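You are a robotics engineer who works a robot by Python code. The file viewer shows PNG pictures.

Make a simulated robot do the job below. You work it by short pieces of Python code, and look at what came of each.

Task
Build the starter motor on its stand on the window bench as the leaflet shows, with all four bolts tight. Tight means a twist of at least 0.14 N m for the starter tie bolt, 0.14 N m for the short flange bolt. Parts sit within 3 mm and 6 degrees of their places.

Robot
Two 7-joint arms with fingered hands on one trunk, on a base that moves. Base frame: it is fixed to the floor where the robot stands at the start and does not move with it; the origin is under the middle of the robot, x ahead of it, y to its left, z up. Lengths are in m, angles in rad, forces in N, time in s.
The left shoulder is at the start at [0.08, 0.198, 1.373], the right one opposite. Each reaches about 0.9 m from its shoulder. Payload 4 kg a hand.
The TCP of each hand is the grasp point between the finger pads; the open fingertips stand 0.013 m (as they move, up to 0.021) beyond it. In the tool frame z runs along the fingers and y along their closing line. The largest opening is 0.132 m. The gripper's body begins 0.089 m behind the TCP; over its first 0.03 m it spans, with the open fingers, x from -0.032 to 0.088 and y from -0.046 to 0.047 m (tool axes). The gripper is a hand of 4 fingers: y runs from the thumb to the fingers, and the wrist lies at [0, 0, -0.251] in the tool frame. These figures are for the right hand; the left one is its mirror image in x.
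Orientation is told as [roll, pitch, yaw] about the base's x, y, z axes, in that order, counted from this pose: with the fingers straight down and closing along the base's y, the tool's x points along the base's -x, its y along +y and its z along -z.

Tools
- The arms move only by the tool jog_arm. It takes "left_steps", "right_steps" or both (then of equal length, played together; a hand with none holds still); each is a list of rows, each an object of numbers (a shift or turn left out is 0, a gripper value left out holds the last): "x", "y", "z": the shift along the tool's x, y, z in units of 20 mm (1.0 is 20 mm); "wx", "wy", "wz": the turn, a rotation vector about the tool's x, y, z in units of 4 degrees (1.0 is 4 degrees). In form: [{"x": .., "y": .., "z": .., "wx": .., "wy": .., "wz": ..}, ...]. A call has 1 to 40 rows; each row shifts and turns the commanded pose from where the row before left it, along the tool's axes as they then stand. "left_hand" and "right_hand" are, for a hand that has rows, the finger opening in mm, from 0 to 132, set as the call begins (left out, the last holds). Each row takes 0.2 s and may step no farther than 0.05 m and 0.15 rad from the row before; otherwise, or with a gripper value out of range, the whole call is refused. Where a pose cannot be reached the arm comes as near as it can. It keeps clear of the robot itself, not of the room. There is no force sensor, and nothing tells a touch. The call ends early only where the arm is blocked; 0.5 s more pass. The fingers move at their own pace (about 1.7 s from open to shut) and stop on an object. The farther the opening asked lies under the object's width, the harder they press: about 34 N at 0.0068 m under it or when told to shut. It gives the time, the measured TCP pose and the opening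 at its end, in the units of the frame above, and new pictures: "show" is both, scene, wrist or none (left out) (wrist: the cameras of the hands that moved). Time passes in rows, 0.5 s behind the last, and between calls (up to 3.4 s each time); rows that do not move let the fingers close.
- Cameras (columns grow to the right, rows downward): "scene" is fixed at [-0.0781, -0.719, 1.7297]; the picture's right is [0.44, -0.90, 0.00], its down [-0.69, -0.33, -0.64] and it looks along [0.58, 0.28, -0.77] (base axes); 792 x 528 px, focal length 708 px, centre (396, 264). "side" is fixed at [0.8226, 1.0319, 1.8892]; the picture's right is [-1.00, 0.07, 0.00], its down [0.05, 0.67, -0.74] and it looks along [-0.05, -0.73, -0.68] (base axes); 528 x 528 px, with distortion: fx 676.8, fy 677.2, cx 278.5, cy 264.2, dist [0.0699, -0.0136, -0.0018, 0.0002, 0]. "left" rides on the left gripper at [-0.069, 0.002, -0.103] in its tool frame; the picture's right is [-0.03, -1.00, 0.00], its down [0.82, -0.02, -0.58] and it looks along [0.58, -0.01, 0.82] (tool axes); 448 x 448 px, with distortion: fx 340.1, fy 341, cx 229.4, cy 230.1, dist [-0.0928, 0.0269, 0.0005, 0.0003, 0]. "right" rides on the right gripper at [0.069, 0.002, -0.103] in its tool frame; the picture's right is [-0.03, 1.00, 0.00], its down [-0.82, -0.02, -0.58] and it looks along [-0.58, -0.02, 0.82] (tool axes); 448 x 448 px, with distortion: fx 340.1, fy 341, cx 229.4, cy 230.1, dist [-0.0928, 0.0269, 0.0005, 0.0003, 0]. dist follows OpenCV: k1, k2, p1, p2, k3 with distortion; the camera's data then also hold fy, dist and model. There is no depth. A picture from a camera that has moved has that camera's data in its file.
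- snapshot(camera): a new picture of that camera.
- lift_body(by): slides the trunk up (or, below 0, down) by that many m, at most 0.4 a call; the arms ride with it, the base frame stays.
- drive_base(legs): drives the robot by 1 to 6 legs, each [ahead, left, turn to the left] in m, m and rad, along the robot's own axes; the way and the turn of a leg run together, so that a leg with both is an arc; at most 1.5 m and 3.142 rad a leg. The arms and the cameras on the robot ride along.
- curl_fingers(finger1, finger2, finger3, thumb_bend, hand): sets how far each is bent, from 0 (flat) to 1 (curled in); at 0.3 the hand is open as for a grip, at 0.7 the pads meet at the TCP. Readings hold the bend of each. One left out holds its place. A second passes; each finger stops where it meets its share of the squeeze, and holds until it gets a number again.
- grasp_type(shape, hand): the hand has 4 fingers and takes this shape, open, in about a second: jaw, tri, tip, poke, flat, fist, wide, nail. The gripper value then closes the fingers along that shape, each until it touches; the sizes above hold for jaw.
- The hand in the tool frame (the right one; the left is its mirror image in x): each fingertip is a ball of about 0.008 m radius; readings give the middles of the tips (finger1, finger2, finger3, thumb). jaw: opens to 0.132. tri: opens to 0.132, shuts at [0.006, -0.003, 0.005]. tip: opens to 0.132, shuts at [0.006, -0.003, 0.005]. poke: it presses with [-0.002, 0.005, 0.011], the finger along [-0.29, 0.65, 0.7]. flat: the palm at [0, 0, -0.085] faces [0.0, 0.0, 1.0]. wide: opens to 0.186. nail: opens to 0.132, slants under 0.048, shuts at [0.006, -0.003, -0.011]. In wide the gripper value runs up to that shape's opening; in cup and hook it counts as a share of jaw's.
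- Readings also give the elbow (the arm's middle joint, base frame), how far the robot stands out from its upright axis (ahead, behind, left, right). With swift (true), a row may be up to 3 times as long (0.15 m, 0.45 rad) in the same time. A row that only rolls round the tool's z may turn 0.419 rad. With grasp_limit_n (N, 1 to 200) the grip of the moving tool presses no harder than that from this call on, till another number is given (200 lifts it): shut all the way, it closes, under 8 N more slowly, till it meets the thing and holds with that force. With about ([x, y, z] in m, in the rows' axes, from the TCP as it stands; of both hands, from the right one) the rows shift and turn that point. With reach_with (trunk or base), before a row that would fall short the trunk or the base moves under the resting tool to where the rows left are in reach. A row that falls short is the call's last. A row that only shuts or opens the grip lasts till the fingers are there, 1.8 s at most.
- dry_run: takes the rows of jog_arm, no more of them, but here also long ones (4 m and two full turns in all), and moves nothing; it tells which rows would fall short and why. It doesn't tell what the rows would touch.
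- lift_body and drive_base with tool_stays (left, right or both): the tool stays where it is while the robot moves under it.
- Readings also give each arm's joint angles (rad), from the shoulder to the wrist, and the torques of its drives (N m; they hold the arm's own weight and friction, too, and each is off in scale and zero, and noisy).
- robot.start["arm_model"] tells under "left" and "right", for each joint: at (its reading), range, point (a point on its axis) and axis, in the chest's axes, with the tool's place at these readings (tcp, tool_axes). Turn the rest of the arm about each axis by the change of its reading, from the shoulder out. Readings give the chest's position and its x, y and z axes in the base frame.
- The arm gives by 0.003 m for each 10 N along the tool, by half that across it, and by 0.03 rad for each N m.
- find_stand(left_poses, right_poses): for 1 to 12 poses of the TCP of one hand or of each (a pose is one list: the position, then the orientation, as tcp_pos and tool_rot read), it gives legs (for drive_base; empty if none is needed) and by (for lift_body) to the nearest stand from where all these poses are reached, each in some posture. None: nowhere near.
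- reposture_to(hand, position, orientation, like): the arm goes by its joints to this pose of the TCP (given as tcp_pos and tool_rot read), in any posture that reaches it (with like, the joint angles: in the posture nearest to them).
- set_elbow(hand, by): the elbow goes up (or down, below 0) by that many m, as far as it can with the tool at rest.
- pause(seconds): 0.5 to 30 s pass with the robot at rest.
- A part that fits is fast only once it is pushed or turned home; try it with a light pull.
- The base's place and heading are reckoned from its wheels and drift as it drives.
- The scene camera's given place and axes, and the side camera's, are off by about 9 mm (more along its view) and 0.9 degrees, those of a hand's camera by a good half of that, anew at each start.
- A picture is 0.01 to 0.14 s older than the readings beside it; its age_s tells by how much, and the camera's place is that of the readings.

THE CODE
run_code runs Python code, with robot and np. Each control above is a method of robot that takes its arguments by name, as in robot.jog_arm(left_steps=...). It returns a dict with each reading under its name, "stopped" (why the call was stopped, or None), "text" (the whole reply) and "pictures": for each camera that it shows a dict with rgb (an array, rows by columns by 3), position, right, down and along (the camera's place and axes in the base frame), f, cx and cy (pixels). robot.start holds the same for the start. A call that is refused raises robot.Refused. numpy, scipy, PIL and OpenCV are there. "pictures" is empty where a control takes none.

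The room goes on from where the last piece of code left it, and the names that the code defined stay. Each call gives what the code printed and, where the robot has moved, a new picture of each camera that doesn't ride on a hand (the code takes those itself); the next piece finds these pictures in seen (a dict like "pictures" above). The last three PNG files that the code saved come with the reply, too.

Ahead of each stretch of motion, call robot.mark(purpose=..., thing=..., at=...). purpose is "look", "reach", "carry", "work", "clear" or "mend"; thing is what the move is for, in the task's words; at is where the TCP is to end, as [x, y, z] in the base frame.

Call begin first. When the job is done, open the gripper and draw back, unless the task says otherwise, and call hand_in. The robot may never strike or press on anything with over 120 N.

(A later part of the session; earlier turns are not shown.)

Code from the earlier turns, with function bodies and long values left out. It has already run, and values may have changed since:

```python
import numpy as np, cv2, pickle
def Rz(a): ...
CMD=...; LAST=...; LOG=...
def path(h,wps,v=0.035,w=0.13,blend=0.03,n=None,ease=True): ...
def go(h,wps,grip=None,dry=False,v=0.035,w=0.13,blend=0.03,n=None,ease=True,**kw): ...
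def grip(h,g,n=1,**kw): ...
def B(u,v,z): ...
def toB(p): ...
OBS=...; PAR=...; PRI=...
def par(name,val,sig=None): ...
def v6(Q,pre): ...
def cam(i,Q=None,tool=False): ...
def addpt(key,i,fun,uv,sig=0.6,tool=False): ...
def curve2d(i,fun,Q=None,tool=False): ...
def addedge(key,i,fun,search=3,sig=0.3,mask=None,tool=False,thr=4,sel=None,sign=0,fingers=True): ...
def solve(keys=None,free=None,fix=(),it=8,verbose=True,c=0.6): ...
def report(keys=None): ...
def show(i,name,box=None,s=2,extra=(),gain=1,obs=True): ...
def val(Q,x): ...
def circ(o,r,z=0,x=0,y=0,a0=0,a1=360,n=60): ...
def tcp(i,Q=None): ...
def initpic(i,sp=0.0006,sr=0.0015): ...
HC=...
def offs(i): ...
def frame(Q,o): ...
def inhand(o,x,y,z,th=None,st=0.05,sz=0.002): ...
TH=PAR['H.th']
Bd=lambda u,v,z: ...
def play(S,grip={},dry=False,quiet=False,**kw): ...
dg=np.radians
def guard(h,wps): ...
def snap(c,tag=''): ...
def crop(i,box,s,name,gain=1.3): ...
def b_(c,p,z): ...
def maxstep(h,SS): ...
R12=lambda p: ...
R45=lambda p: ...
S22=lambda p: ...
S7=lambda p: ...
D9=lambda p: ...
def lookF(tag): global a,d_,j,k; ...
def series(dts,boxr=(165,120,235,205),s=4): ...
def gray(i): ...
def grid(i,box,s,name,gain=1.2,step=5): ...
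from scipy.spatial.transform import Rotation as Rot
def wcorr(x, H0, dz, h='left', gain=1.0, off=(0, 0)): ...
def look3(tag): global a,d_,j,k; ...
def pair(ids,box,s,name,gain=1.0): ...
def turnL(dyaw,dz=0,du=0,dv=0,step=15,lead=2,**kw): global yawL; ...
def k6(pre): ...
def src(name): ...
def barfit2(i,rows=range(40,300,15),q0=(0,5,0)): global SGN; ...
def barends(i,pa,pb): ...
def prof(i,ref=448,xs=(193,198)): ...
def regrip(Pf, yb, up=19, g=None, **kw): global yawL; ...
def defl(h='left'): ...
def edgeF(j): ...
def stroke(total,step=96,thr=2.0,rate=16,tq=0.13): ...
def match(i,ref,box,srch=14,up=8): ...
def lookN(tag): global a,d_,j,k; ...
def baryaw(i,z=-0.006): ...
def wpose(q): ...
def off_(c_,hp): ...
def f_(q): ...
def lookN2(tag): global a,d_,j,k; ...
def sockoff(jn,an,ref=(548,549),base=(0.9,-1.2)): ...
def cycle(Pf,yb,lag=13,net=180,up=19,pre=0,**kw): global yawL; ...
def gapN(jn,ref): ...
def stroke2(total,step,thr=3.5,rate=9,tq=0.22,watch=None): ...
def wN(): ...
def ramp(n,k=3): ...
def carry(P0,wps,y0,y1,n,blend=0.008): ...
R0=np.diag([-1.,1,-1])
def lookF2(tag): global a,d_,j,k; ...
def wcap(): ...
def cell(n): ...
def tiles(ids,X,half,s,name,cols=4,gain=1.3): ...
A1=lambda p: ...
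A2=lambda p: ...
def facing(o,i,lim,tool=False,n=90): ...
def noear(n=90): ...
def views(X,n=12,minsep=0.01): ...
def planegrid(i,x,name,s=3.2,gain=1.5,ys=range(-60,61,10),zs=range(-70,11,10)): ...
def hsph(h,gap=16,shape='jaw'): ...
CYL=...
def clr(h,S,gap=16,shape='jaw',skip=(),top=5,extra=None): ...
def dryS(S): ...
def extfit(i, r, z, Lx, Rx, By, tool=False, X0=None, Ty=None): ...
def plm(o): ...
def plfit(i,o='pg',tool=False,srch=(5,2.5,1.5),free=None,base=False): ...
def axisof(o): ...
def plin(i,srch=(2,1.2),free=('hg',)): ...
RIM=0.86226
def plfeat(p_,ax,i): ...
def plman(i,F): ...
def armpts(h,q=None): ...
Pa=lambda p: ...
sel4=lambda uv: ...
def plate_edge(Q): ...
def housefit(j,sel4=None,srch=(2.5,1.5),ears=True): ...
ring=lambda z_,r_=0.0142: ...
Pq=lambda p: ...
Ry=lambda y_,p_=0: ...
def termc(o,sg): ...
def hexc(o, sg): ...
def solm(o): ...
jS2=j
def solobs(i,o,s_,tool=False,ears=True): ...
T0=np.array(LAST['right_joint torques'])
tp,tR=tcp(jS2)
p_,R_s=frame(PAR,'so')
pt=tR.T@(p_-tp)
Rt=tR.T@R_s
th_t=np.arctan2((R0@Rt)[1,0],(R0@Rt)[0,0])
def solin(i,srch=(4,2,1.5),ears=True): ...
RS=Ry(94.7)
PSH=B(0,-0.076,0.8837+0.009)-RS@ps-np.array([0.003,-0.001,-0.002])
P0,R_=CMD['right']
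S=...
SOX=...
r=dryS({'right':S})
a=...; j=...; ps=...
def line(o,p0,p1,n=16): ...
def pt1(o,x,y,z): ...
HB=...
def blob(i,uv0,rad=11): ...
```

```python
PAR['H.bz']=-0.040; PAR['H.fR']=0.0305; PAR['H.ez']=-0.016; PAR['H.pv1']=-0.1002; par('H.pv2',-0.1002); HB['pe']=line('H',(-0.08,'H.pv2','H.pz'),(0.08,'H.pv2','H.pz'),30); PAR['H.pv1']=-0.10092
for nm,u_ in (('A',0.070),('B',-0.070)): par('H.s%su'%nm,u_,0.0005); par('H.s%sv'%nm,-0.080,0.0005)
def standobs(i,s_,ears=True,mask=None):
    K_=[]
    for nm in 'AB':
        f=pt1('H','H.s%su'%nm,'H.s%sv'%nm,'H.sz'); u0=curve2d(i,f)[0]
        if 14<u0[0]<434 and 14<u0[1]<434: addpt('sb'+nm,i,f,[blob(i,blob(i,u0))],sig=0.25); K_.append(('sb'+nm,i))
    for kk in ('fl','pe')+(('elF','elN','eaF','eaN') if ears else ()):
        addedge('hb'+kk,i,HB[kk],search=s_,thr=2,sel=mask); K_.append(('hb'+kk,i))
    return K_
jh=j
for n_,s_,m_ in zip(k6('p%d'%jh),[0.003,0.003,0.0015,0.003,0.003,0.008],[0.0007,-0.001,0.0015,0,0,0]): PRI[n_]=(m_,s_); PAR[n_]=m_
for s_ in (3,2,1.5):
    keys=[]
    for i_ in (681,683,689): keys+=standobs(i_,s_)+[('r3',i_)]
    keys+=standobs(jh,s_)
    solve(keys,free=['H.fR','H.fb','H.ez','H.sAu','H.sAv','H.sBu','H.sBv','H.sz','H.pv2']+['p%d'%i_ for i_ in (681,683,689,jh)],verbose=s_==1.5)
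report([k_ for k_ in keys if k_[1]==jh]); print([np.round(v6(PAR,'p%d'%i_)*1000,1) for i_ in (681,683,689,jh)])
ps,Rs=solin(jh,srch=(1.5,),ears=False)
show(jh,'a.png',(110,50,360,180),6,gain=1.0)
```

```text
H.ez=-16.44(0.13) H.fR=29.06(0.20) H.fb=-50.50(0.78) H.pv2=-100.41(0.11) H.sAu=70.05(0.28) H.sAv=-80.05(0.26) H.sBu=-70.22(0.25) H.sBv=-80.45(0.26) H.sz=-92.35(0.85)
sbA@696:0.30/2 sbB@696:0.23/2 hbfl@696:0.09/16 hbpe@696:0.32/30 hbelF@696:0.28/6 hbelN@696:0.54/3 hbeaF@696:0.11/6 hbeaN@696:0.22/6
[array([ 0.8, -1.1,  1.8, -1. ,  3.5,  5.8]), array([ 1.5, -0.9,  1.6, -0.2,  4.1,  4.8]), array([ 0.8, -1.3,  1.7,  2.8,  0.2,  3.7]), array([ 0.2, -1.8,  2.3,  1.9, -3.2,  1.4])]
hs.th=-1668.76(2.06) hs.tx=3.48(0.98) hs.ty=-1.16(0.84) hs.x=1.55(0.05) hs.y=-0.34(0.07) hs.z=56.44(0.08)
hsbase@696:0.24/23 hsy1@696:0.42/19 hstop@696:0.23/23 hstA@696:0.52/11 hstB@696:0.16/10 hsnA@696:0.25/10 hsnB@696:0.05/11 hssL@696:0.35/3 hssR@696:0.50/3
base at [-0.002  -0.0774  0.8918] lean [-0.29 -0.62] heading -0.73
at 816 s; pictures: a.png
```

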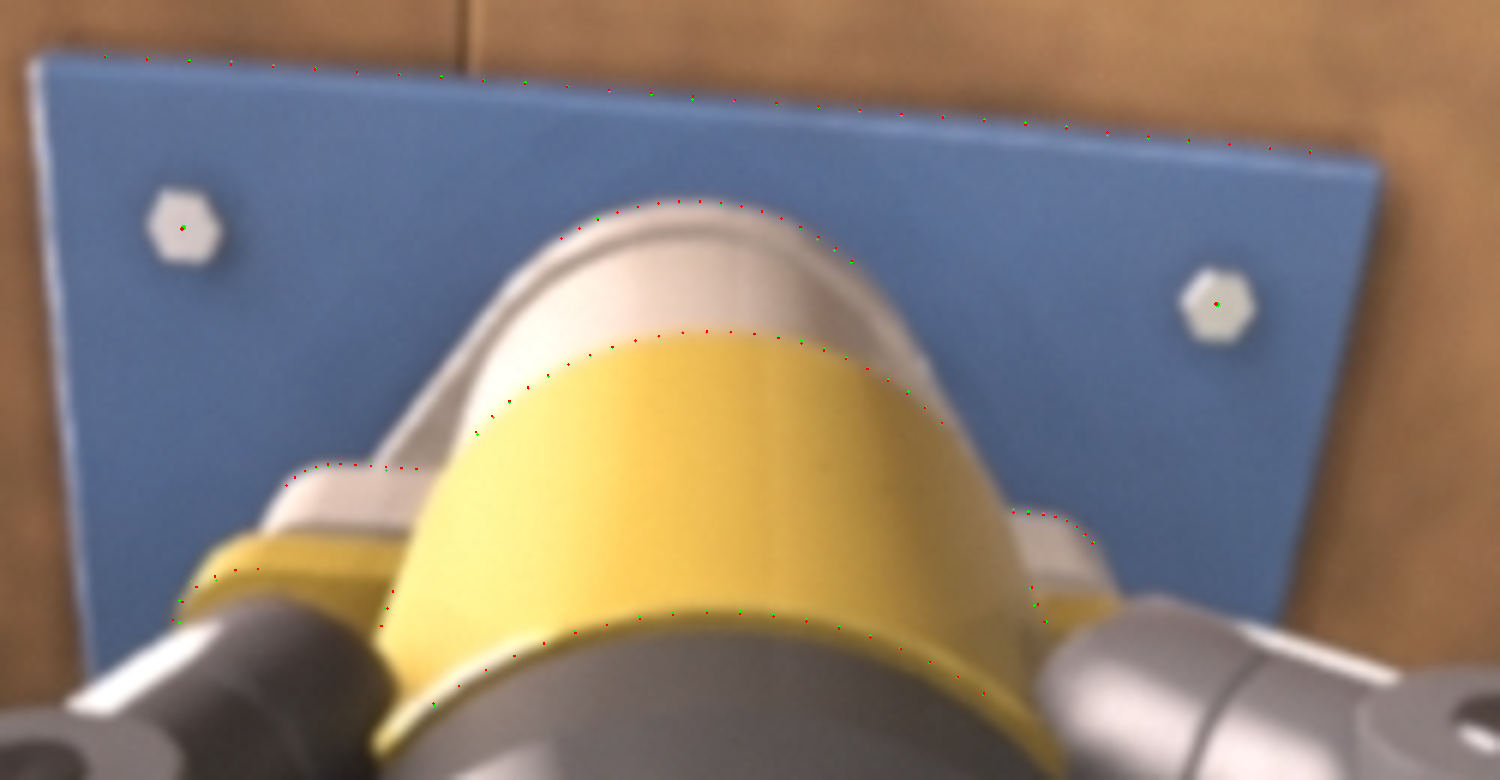

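```python
def solto(i,X,hd=0.0,gain=1.0):
    p_,R_=frame(PAR,'hs'); tp,tR=tcp(i); cp,cR=LOG[i]['cmd']
    Q=Rot.from_rotvec(gain*Rot.from_matrix(Rz(TH+dg(hd))@(tR@R_).T).as_rotvec()).as_matrix()
    return cp+(X-Q@tR@p_)-tp,Q@cR
def sollook(tag,ears=True):
    global j,a,ps,Rs
    jp=j; j=snap('right',tag)['id']; initpic(j); a=snap('scene',tag)['id']; m0=v6(PAR,'p%d'%jp)
    for n_,s_,m_ in zip(k6('p%d'%j),[0.002,0.002,0.001,0.0025,0.0025,0.006],m0*[1,1,1,0.5,0.5,0.5]): PRI[n_]=(m_,s_); PAR[n_]=m_
    for s_ in (3.5,2,1.5): keys=standobs(j,s_,ears); solve(keys,free=['p%d'%j],verbose=False)
    report(keys); print('corr',np.round(v6(PAR,'p%d'%j)*1000,1),'off',np.round(offs(j)[0]*1000,1),'torq',LAST['right_joint torques'])
    ps,Rs=solin(j,srch=(3,1.5),ears=False)
    show(j,'a.png',(110,50,360,200),6,gain=1.0); crop(a,(410,255,470,315),14,'c.png',1.6)
P1,R1=solto(j,B(0,-0.068,0.8837+0.003)); P0,R_=CMD['right']
go('right',[(P0*0.1+P1*0.9+[0,0,0.003],R1),(P1,R1)],n=5,blend=0.002); sollook('solenoid at plunger')
```

```text
right pos [ 0.5889 -0.4742  0.9423] rpy [0.006 0.004 1.459] | meas-cmd mm [ 2.   0.1 -3.8] mrad [ 6.4 -0.6 -3.5] w 0.0369 t 817.4
sbA@698:0.29/2 sbB@698:0.44/2 hbfl@698:0.13/16 hbpe@698:0.26/30 hbelF@698:0.19/5 hbelN@698:0.33/6 hbeaF@698:0.15/6 hbeaN@698:0.08/6
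corr [ 0.1 -1.6  2.1  1.1 -2.1  1.3] off [ 2.1 -1.9 -2.4] torq [0.1, 10.87, 11.63, 8.13, 0.14, 0.04, 0.07]
hs.th=-1668.99(2.06) hs.tx=8.14(1.16) hs.ty=2.36(0.84) hs.x=1.77(0.05) hs.y=-0.65(0.08) hs.z=56.46(0.08)
hsbase@698:0.21/24 hsy1@698:0.42/19 hstop@698:0.26/25 hstA@698:0.15/11 hstB@698:0.13/10 hsnA@698:0.08/10 hsnB@698:0.10/11 hssR@698:0.84/3
base at [ 0.002  -0.0674  0.8872] lean [-0.29  0.24] heading -0.32
at 817 s; pictures: scene, side, a.png, c.png
```

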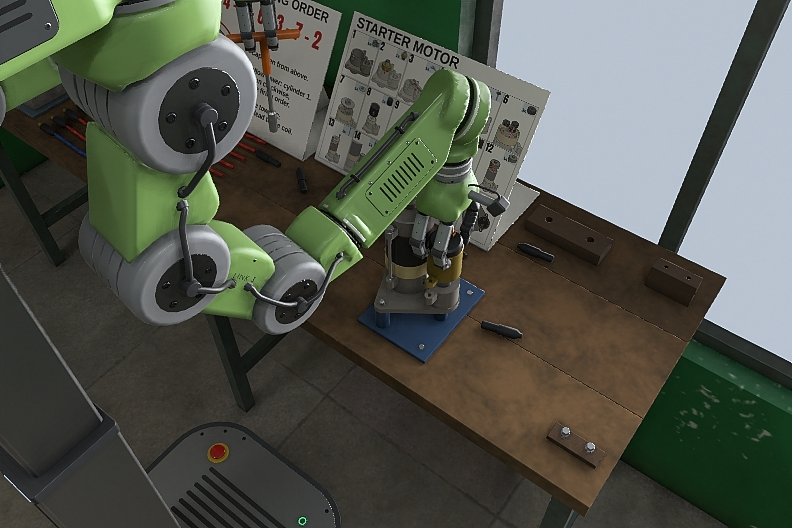

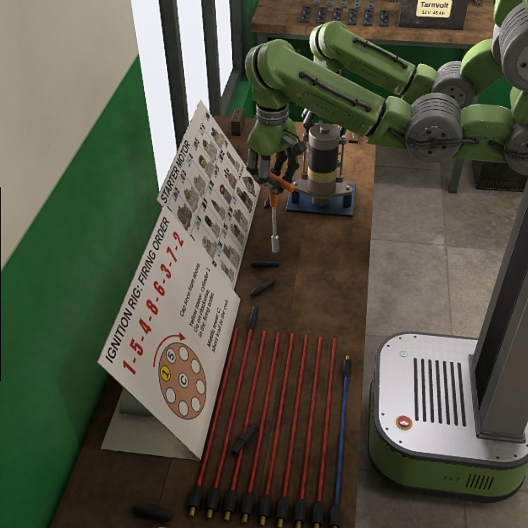

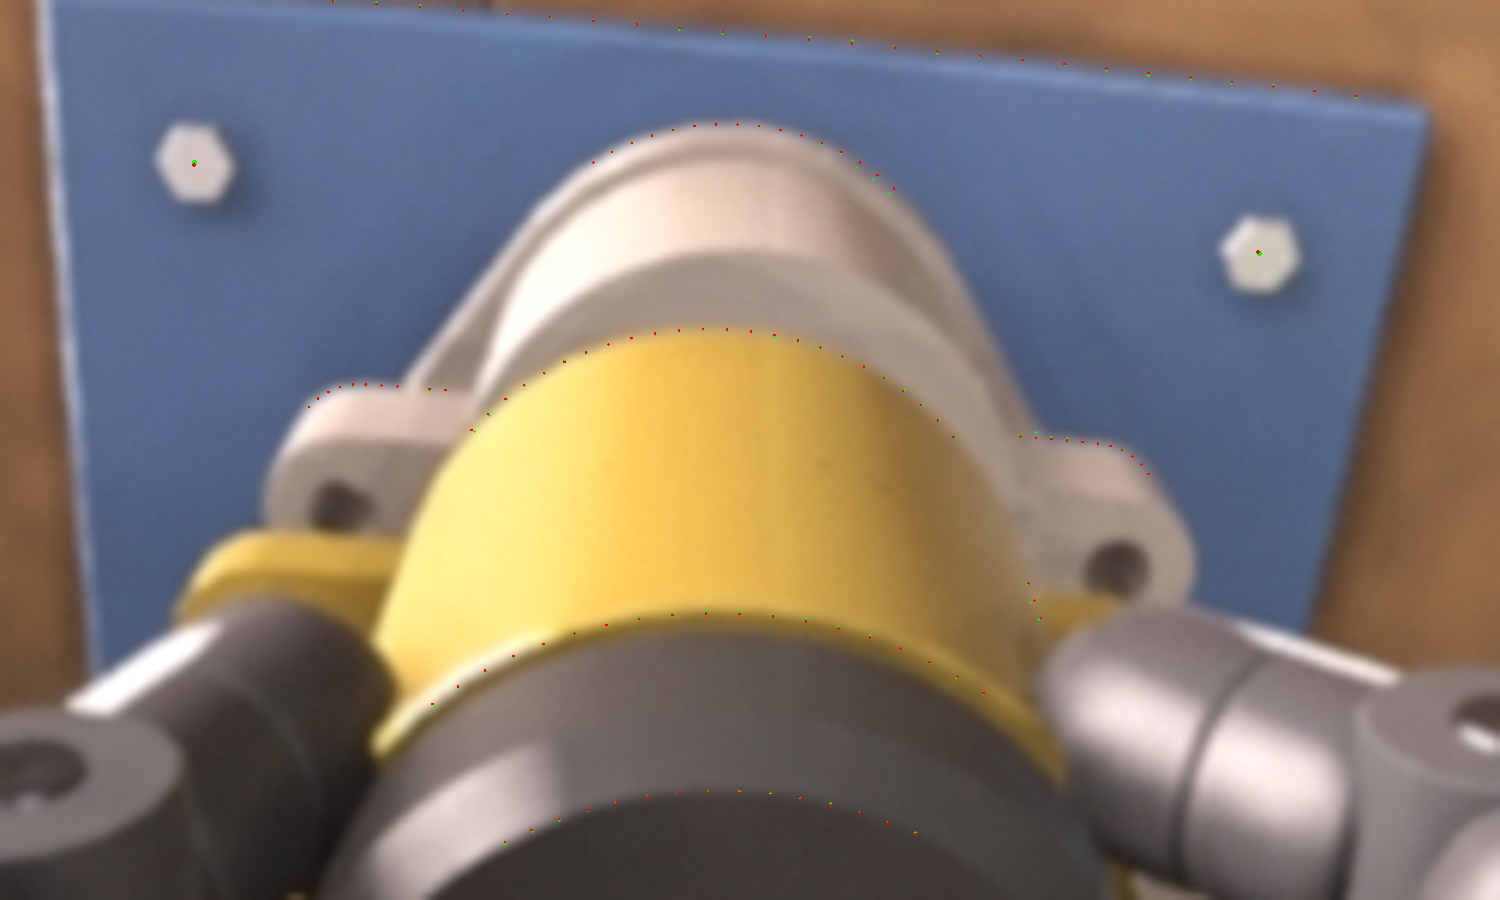

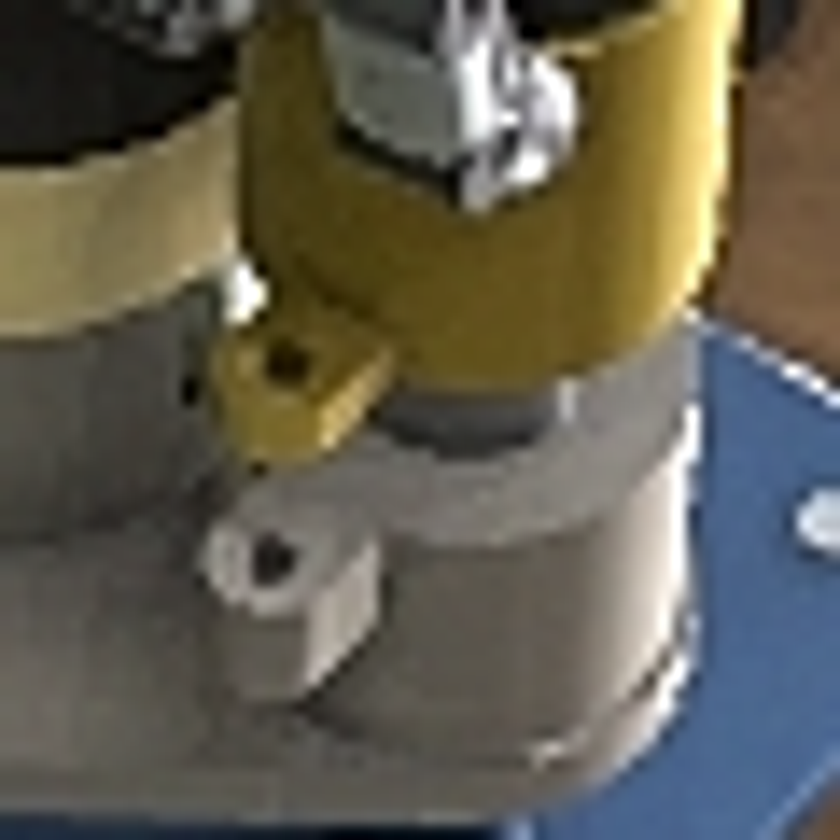

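```python
def rimadd(j,keys):
    yel=lambda uv:np.array([ (lambda p_:p_[0]-p_[2]<45)(LOG[j]['rgb'][int(y_)+2,int(x_)].astype(int)) for x_,y_ in uv])
    for kk in ('r3','sF','sN','esF','esN'): addedge(kk,j,HC[kk],search=1.5,thr=2,sel=yel); keys.append((kk,j))
    solve(keys,free=['p%d'%j],verbose=False); report(keys[-5:]); print('corr',np.round(v6(PAR,'p%d'%j)*1000,1))
rimadd(j,standobs(j,1.5)); ps,Rs=solin(j,srch=(1.5,),ears=False)
P1,R1=solto(j,B(0.0003,-0.068,0.8837+0.0005),gain=0.6); P0,R_=CMD['right']; print(np.round((Rz(-TH)@(P1-P0))*1000,2))
play({'right':[(P1+[0,0,0.002],R1),(P1+[0,0,0.0007],R1),(P1,R1)]}); sollook('solenoid on plunger'); rimadd(j,standobs(j,1.5)); ps,Rs=solin(j,srch=(1.5,),ears=False)
```

```text
r3@698:0.40/28 sF@698:0.46/8 sN@698:0.13/9 esF@698:0.37/7 esN@698:0.29/6
corr [ 0.8 -1.4  1.1  1.1  1.3  2.1]
hs.th=-1668.93(2.06) hs.tx=8.08(1.15) hs.ty=2.36(0.84) hs.x=1.77(0.05) hs.y=-0.65(0.08) hs.z=56.46(0.08)
hsbase@698:0.20/24 hsy1@698:0.42/19 hstop@698:0.26/25 hstA@698:0.15/11 hstB@698:0.13/10 hsnA@698:0.08/10 hsnB@698:0.10/11 hssR@698:0.82/3
base at [ 0.0023 -0.0672  0.8862] lean [-0.1   0.28] heading -0.27
[-1.99 -1.   -2.02]
right pos [ 0.5867 -0.4754  0.9388] rpy [0.006 0.004 1.466] | meas-cmd mm [ 2.  -0.4 -5.2] mrad [ 3.3 -1.   0.7] w 0.0369 t 818.5
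sbA@700:0.12/2 sbB@700:0.51/2 hbfl@700:0.13/16 hbpe@700:0.26/30 hbelF@700:0.26/6 hbelN@700:0.36/5 hbeaF@700:0.15/6 hbeaN@700:0.19/6
corr [-0.1 -1.4  2.5  1.5 -2.8  1.6] off [ 1.5 -2.5 -2.8] torq [-0.24, 10.77, 11.9, 7.81, 0.09, 0.0, 0.13]
hs.th=-1667.88(2.06) hs.tx=6.98(1.08) hs.ty=2.46(0.83) hs.x=1.76(0.05) hs.y=-0.60(0.08) hs.z=56.50(0.08)
hsbase@700:0.14/24 hsy1@700:0.37/19 hstop@700:0.23/24 hstA@700:0.30/11 hstB@700:0.14/10 hsnA@700:0.08/10 hsnB@700:0.07/11 hssR@700:0.34/3
base at [-0.0006 -0.0691  0.8848] lean [-0.16  0.21] heading 0.26
r3@700:0.31/25 sF@700:0.41/4 sN@700:0.03/4 esF@700:0.38/6 esN@700:0.48/3
corr [ 0.5 -1.3  1.6  1.9  0.2  2.5]
hs.th=-1667.86(2.06) hs.tx=6.97(1.08) hs.ty=2.46(0.83) hs.x=1.76(0.05) hs.y=-0.60(0.08) hs.z=56.50(0.08)
hsbase@700:0.14/24 hsy1@700:0.37/19 hstop@700:0.23/24 hstA@700:0.30/11 hstB@700:0.15/10 hsnA@700:0.08/10 hsnB@700:0.07/11 hssR@700:0.32/3
base at [-0.0002 -0.0689  0.8839] lean [0.01 0.22] heading 0.31
at 819 s; pictures: scene, side, a.png, c.png
```

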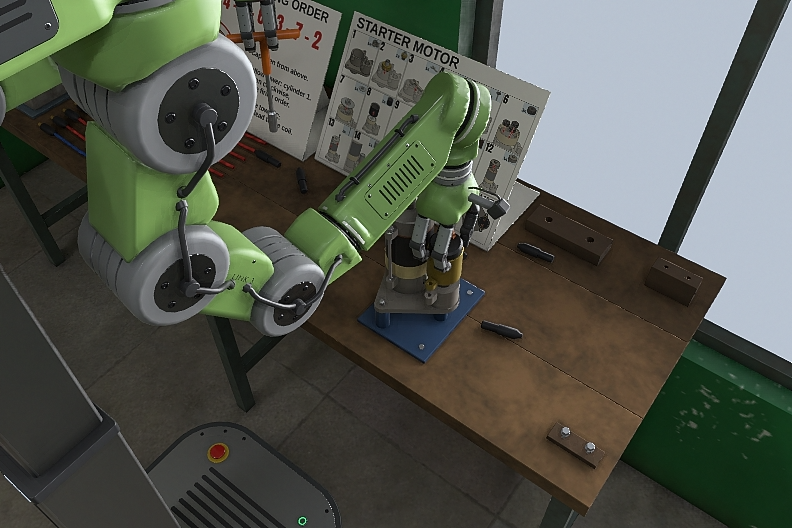

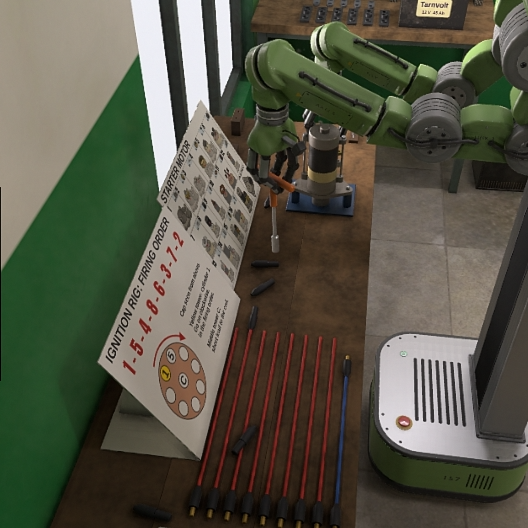

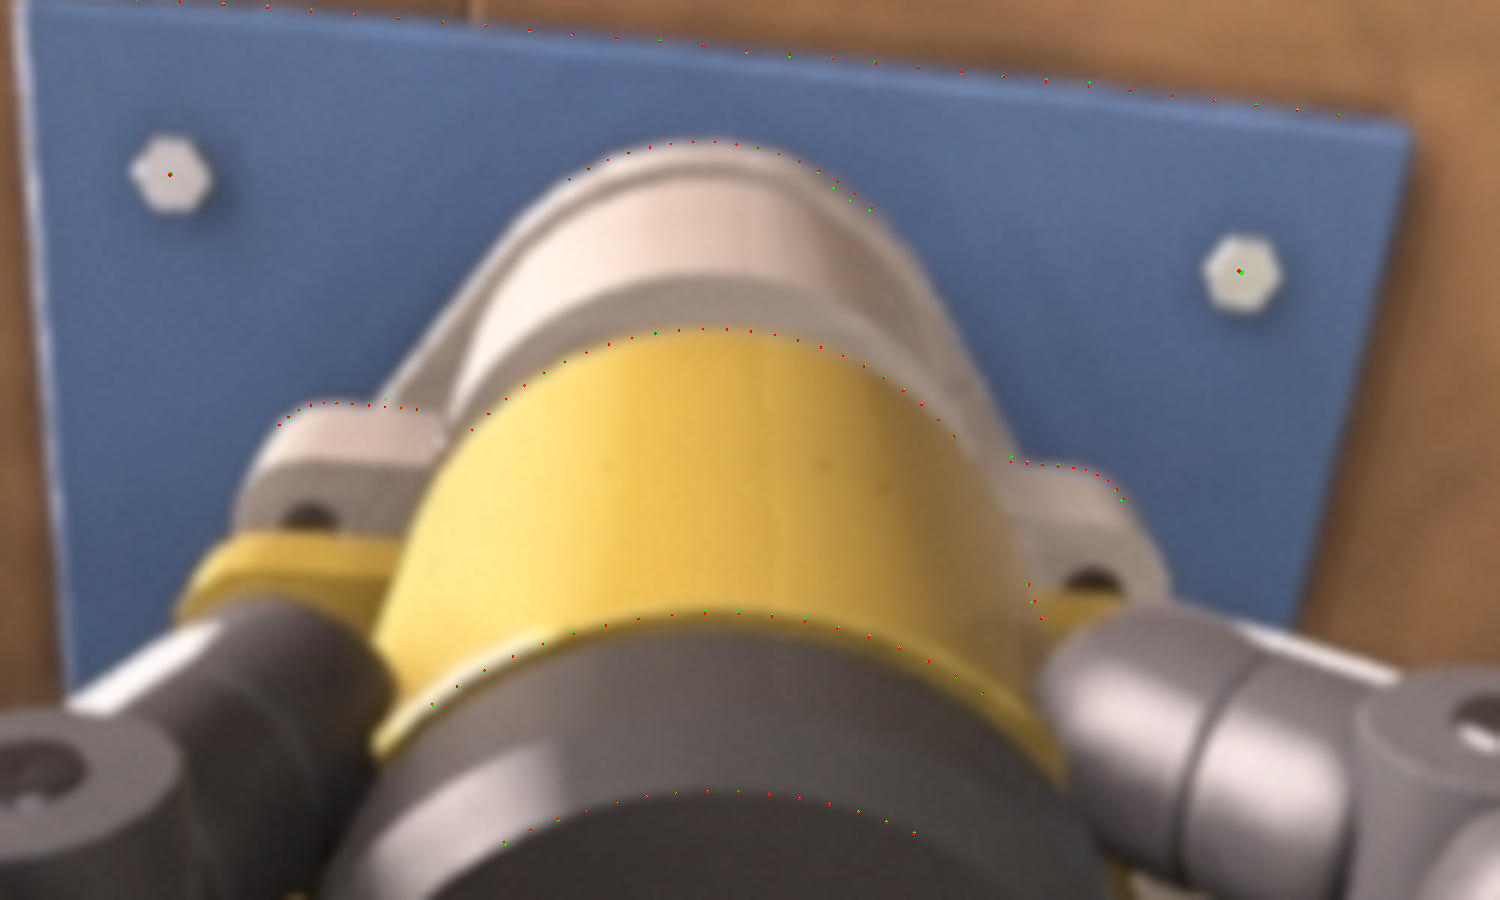

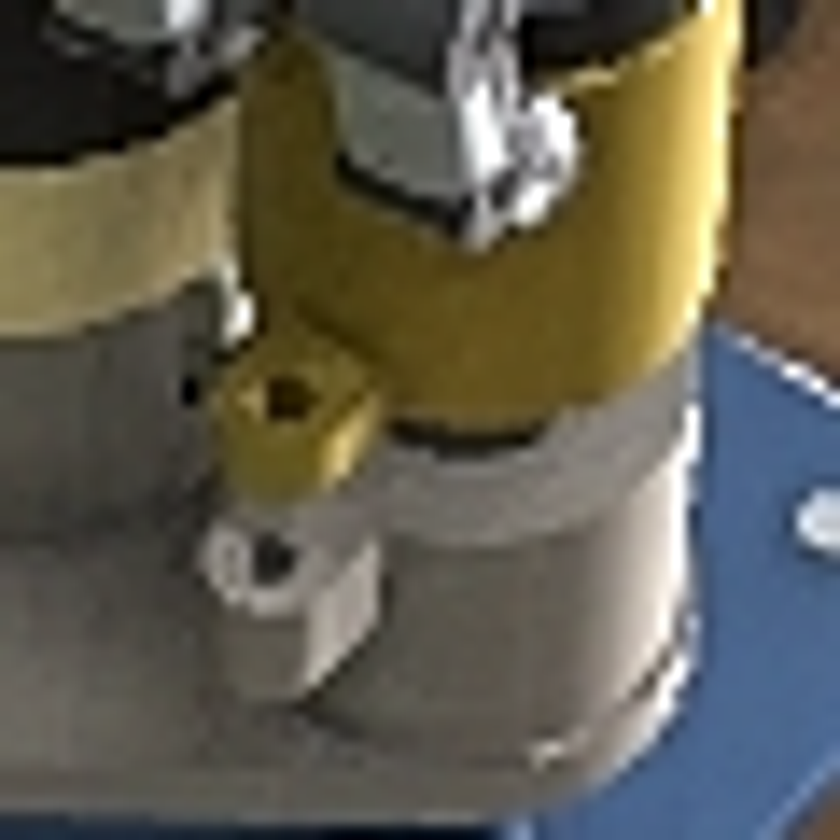

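```python
P0,R_=CMD['right']
play({'right':[(P0+Bd(0.2,0.8,z_),R_) for z_ in (-0.3,-1.8,-3.8,-6)]}); sollook('solenoid entering'); rimadd(j,standobs(j,1.5)); ps,Rs=solin(j,srch=(1.5,),ears=False)
```

```text
right pos [ 0.5865 -0.4748  0.9327] rpy [0.006 0.004 1.467] | meas-cmd mm [ 1.5 -0.6 -5.3] mrad [ 3.3 -1.   1.7] w 0.037 t 819.8
sbA@702:0.18/2 sbB@702:0.38/2 hbfl@702:0.09/15 hbpe@702:0.24/30 hbelF@702:0.25/5 hbelN@702:0.37/6 hbeaF@702:0.13/6 hbeaN@702:0.13/6
corr [-0.2 -1.7  2.1  2.6 -1.9  0.8] off [ 1.1 -2.6 -2.7] torq [-0.33, 10.78, 11.66, 7.97, 0.15, 0.09, 0.09]
hs.th=-1665.70(2.10) hs.tx=7.25(1.17) hs.ty=6.11(0.83) hs.x=1.94(0.05) hs.y=-0.60(0.08) hs.z=56.39(0.08)
hsbase@702:0.11/24 hsy1@702:0.38/19 hstop@702:0.31/23 hstA@702:0.59/11 hstB@702:0.17/10 hsnA@702:0.11/10 hsnB@702:0.05/11 hssR@702:1.55/3
base at [-0.0008 -0.0685  0.879 ] lean [-0.21  0.35] heading 0.4
r3@702:0.31/25 esF@702:0.38/5 esN@702:0.69/4
corr [ 0.4 -1.6  1.4  2.8  1.3  2.4]
hs.th=-1665.62(2.10) hs.tx=7.19(1.18) hs.ty=6.11(0.83) hs.x=1.94(0.05) hs.y=-0.60(0.08) hs.z=56.39(0.08)
hsbase@702:0.11/24 hsy1@702:0.38/19 hstop@702:0.32/23 hstA@702:0.59/11 hstB@702:0.17/10 hsnA@702:0.11/10 hsnB@702:0.05/11 hssR@702:1.74/3
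base at [-0.0004 -0.0684  0.8783] lean [-0.02  0.38] heading 0.49
at 820 s; pictures: scene, side, a.png, c.png
```

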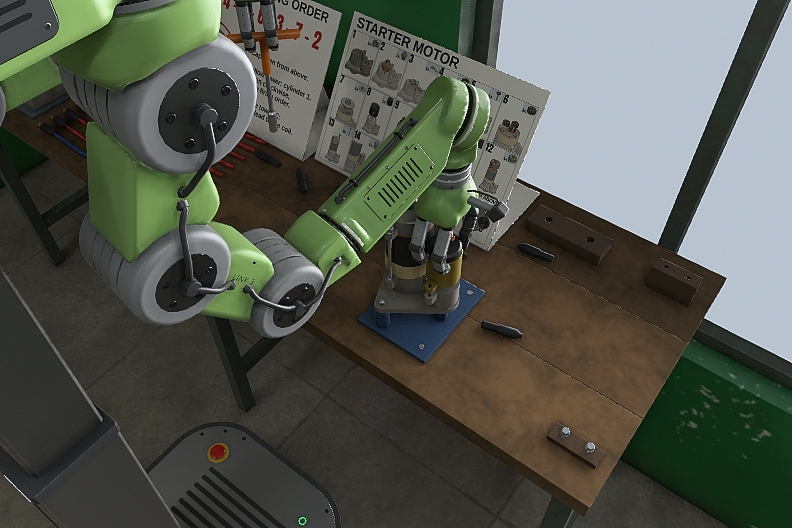

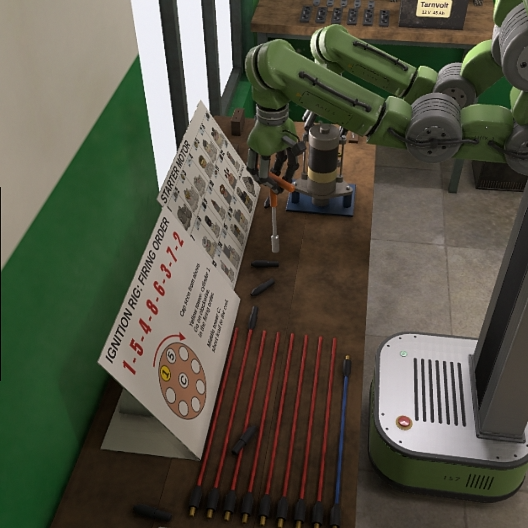

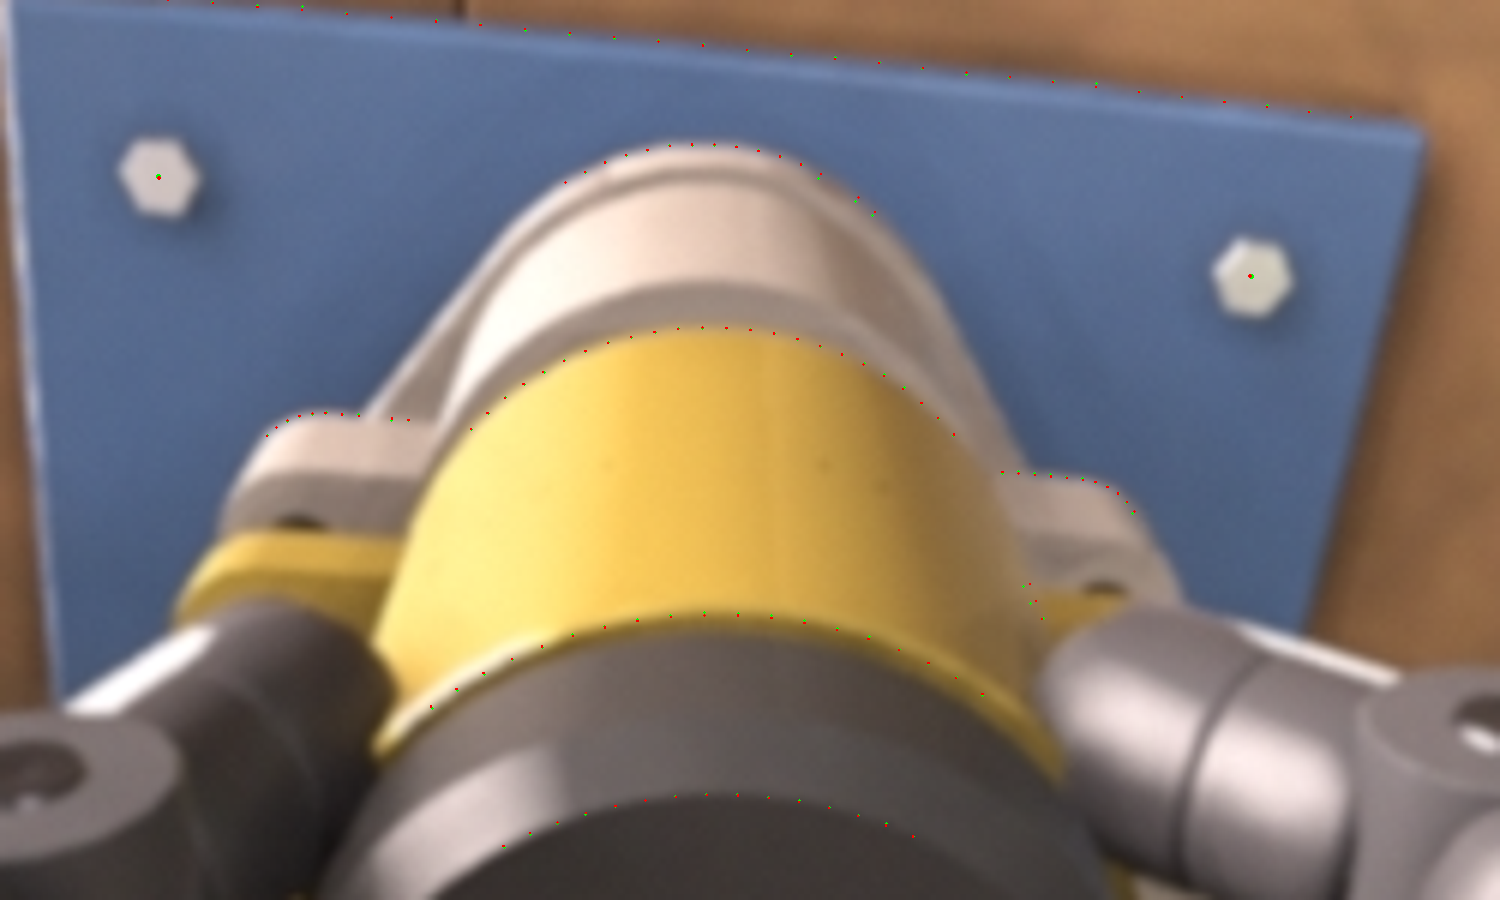

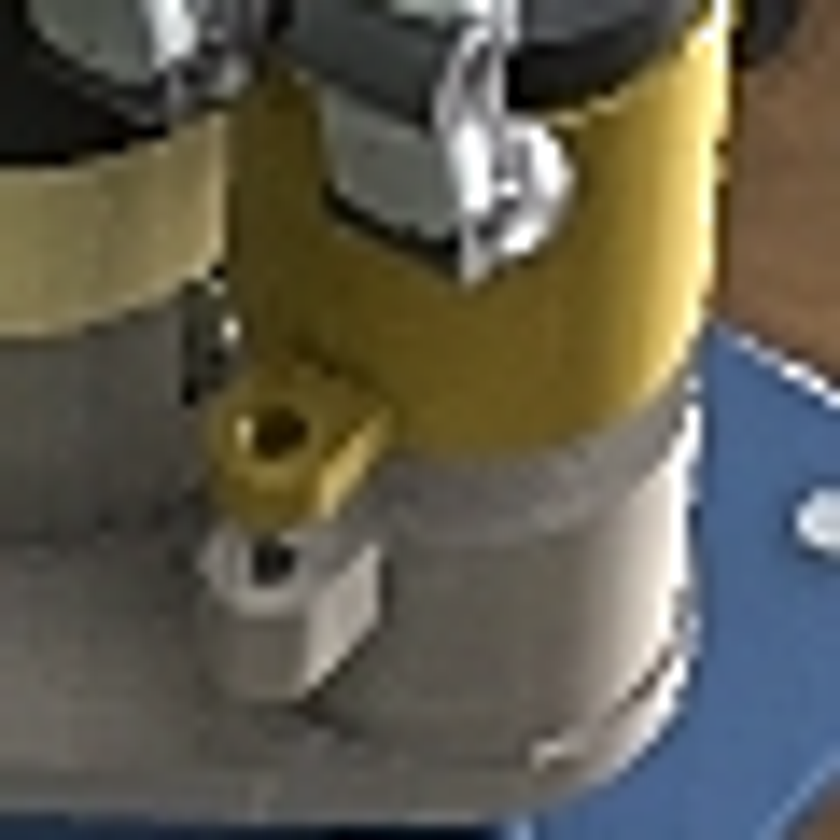

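```python
P1,R1=solto(j,B(0.0,-0.068,RIM+0.0018),gain=0.8); P0,R_=CMD['right']; print(np.round((Rz(-TH)@(P1-P0))*1000,2))
play({'right':[(P1+[0,0,z_],R1) for z_ in (0.0125,0.009,0.005,0.0018,0)]}); sollook('solenoid near rim')
SE=dict(a=line('hs',(0.028,-0.0075,0),(0.037,-0.0075,0),10),b=line('hs',(-0.028,-0.0075,0),(-0.037,-0.0075,0),10))
HE=dict(a=line('H',(0.028,-0.0755,0),(0.037,-0.0755,0),10),b=line('H',(-0.028,-0.0755,0),(-0.037,-0.0755,0),10))
show(j,'b.png',(125,95,320,165),8,extra=[(SE['a'],True),(SE['b'],True),HE['a'],HE['b'],HC['r3']],gain=1.0,obs=False)
```

```text
[  0.38   0.08 -14.22]
right pos [ 0.5873 -0.474   0.9203] rpy [ 0.012 -0.004  1.461] | meas-cmd mm [ 1.9  0.1 -3.5] mrad [6.8 4.8 2.6] w 0.037 t 821.4
sbA@704:0.18/2 sbB@704:0.36/2 hbfl@704:0.35/16 hbpe@704:0.28/30 hbelF@704:0.28/6 hbelN@704:0.21/5 hbeaF@704:0.04/6 hbeaN@704:0.12/6
corr [ 0.5 -2.1  1.7  4.5 -2.4  0.6] off [ 1.5 -2.5 -2.4] torq [-0.06, 10.89, 11.04, 7.52, 0.3, 0.24, 0.1]
hs.th=-1669.14(2.11) hs.tx=8.80(1.09) hs.ty=20.99(0.94) hs.x=2.99(0.06) hs.y=-0.74(0.08) hs.z=56.41(0.08)
hsbase@704:0.48/24 hsy1@704:0.23/18 hstop@704:0.41/23 hstA@704:0.32/11 hstB@704:0.24/10 hsnA@704:0.21/10 hsnB@704:0.12/11 hssR@704:0.30/4
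base at [-0.0002 -0.0689  0.865 ] lean [-0.02  0.68] heading -0.29
at 821 s; pictures: scene, side, a.png, c.png, b.png
```

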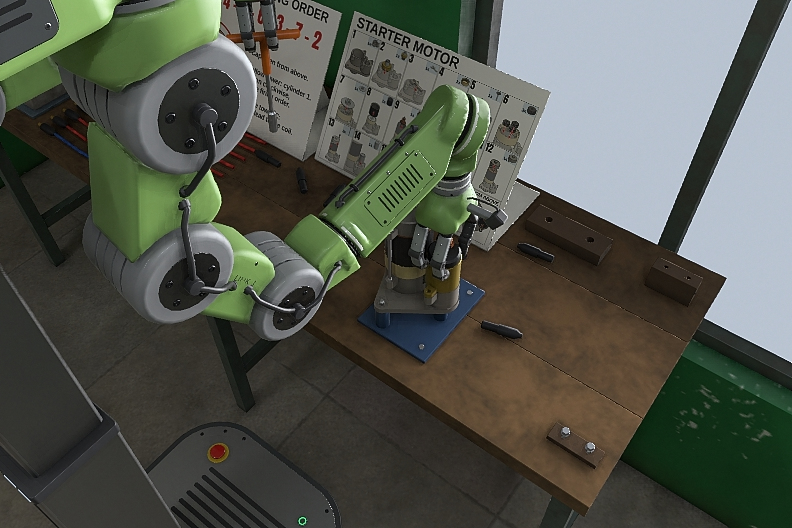

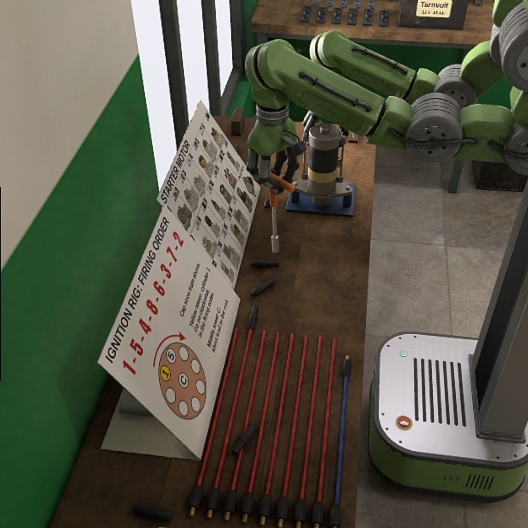

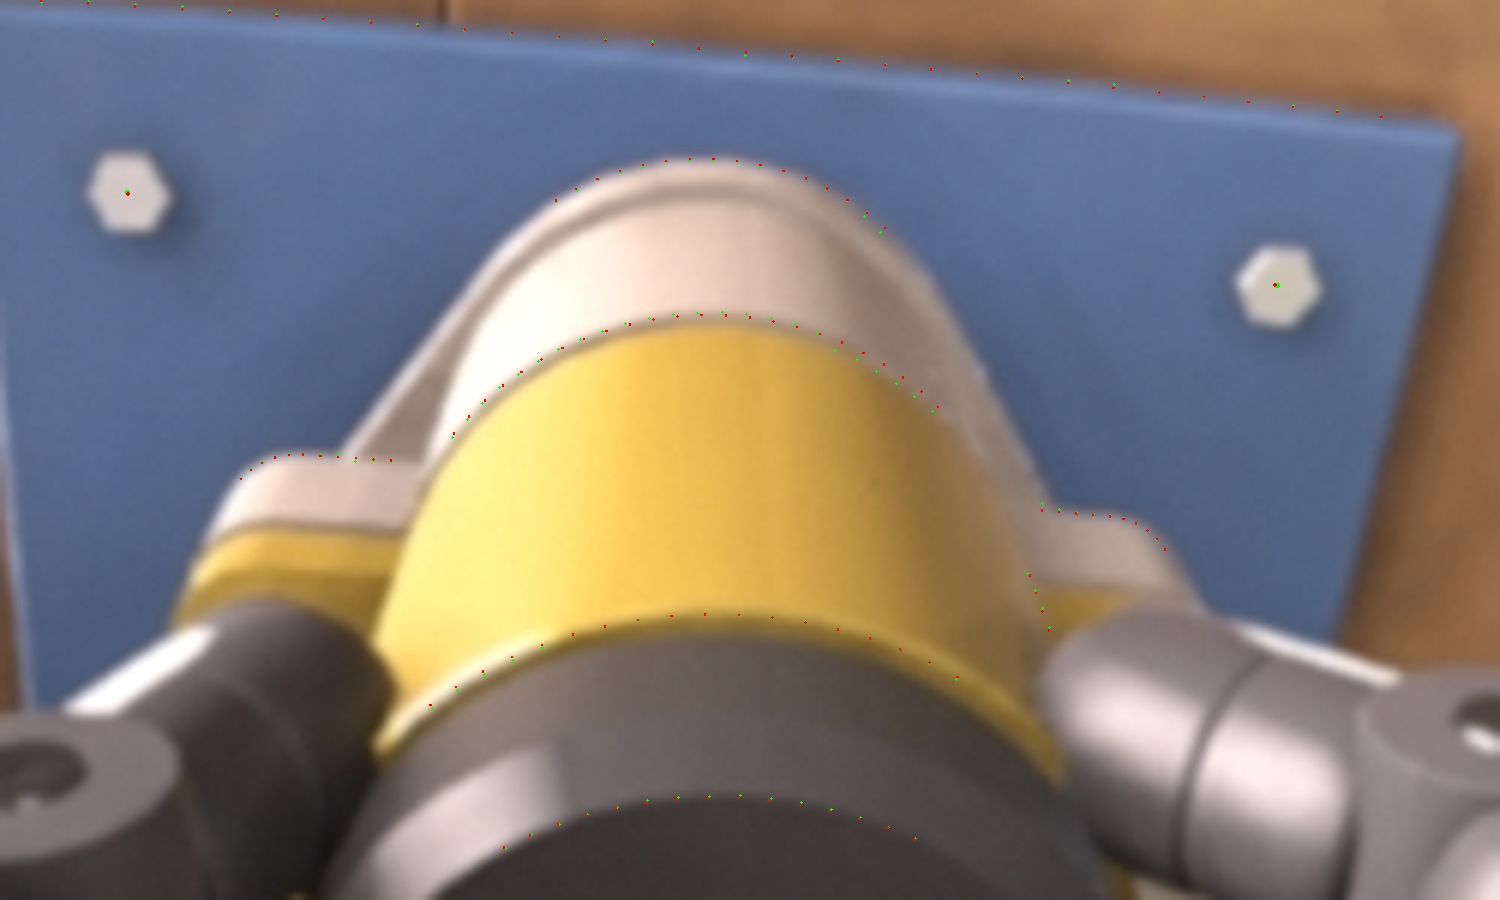

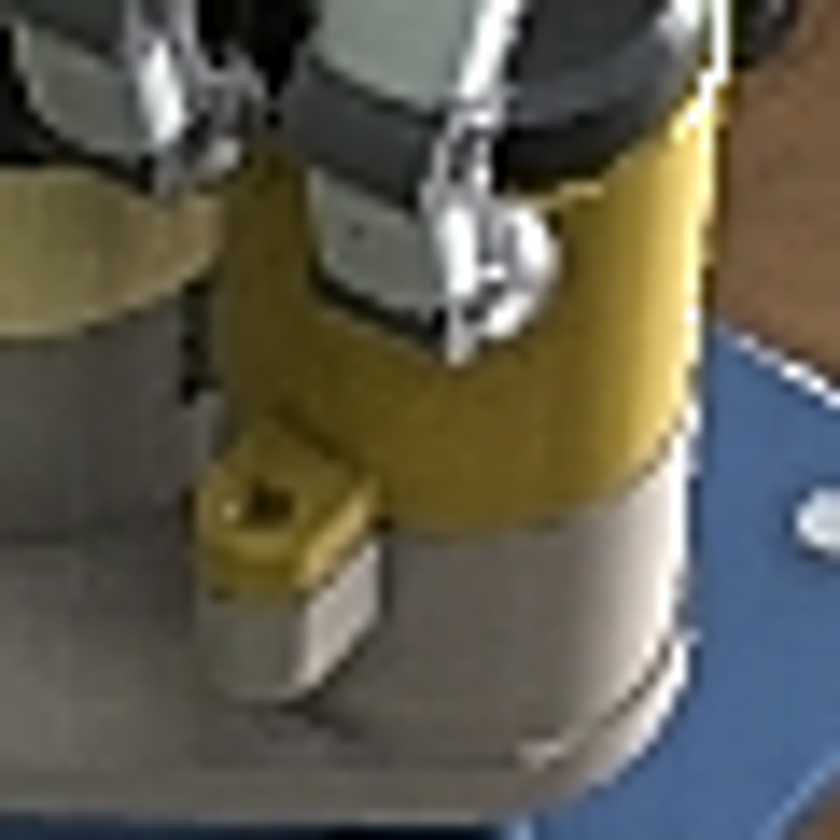

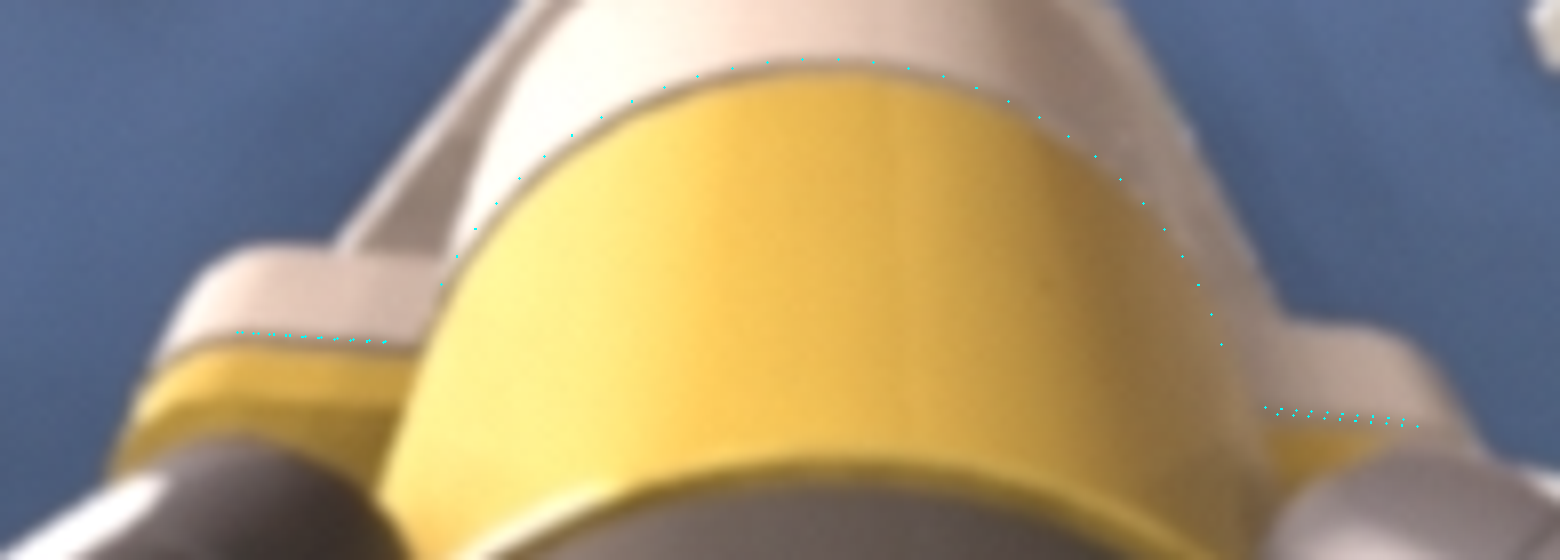

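```python
P0,R_=CMD['right']; T0=np.array(LAST['right_joint torques'])
play({'right':[(P0+Bd(0.15,0,z_),R_) for z_ in (-1.2,-2.5,-3.4)]})
jp=j; j=snap('right','solenoid down')['id']; initpic(j); a=snap('scene','solenoid down')['id']; print(np.round(np.array(LAST['right_joint torques'])-T0,2),match(j,jp,(170,215,290,285),4))
pair([jp,j],(125,95,320,165),4,'a.png',1.0); crop(j,(125,95,320,165),8,'b.png',1.0); crop(a,(410,255,470,315),14,'c.png',1.6)
```

```text
right pos [ 0.5864 -0.4751  0.9173] rpy [ 0.008 -0.005  1.457] | meas-cmd mm [ 0.8 -0.8 -3.1] mrad [ 7.3  0.7 -1.4] w 0.037 t 822.5
[ 0.13 -2.65 -1.75 -1.37  0.   -0.16  0.02] (0.5, 0.125, 0.99)
at 822 s; pictures: scene, side, a.png, b.png, c.png
```

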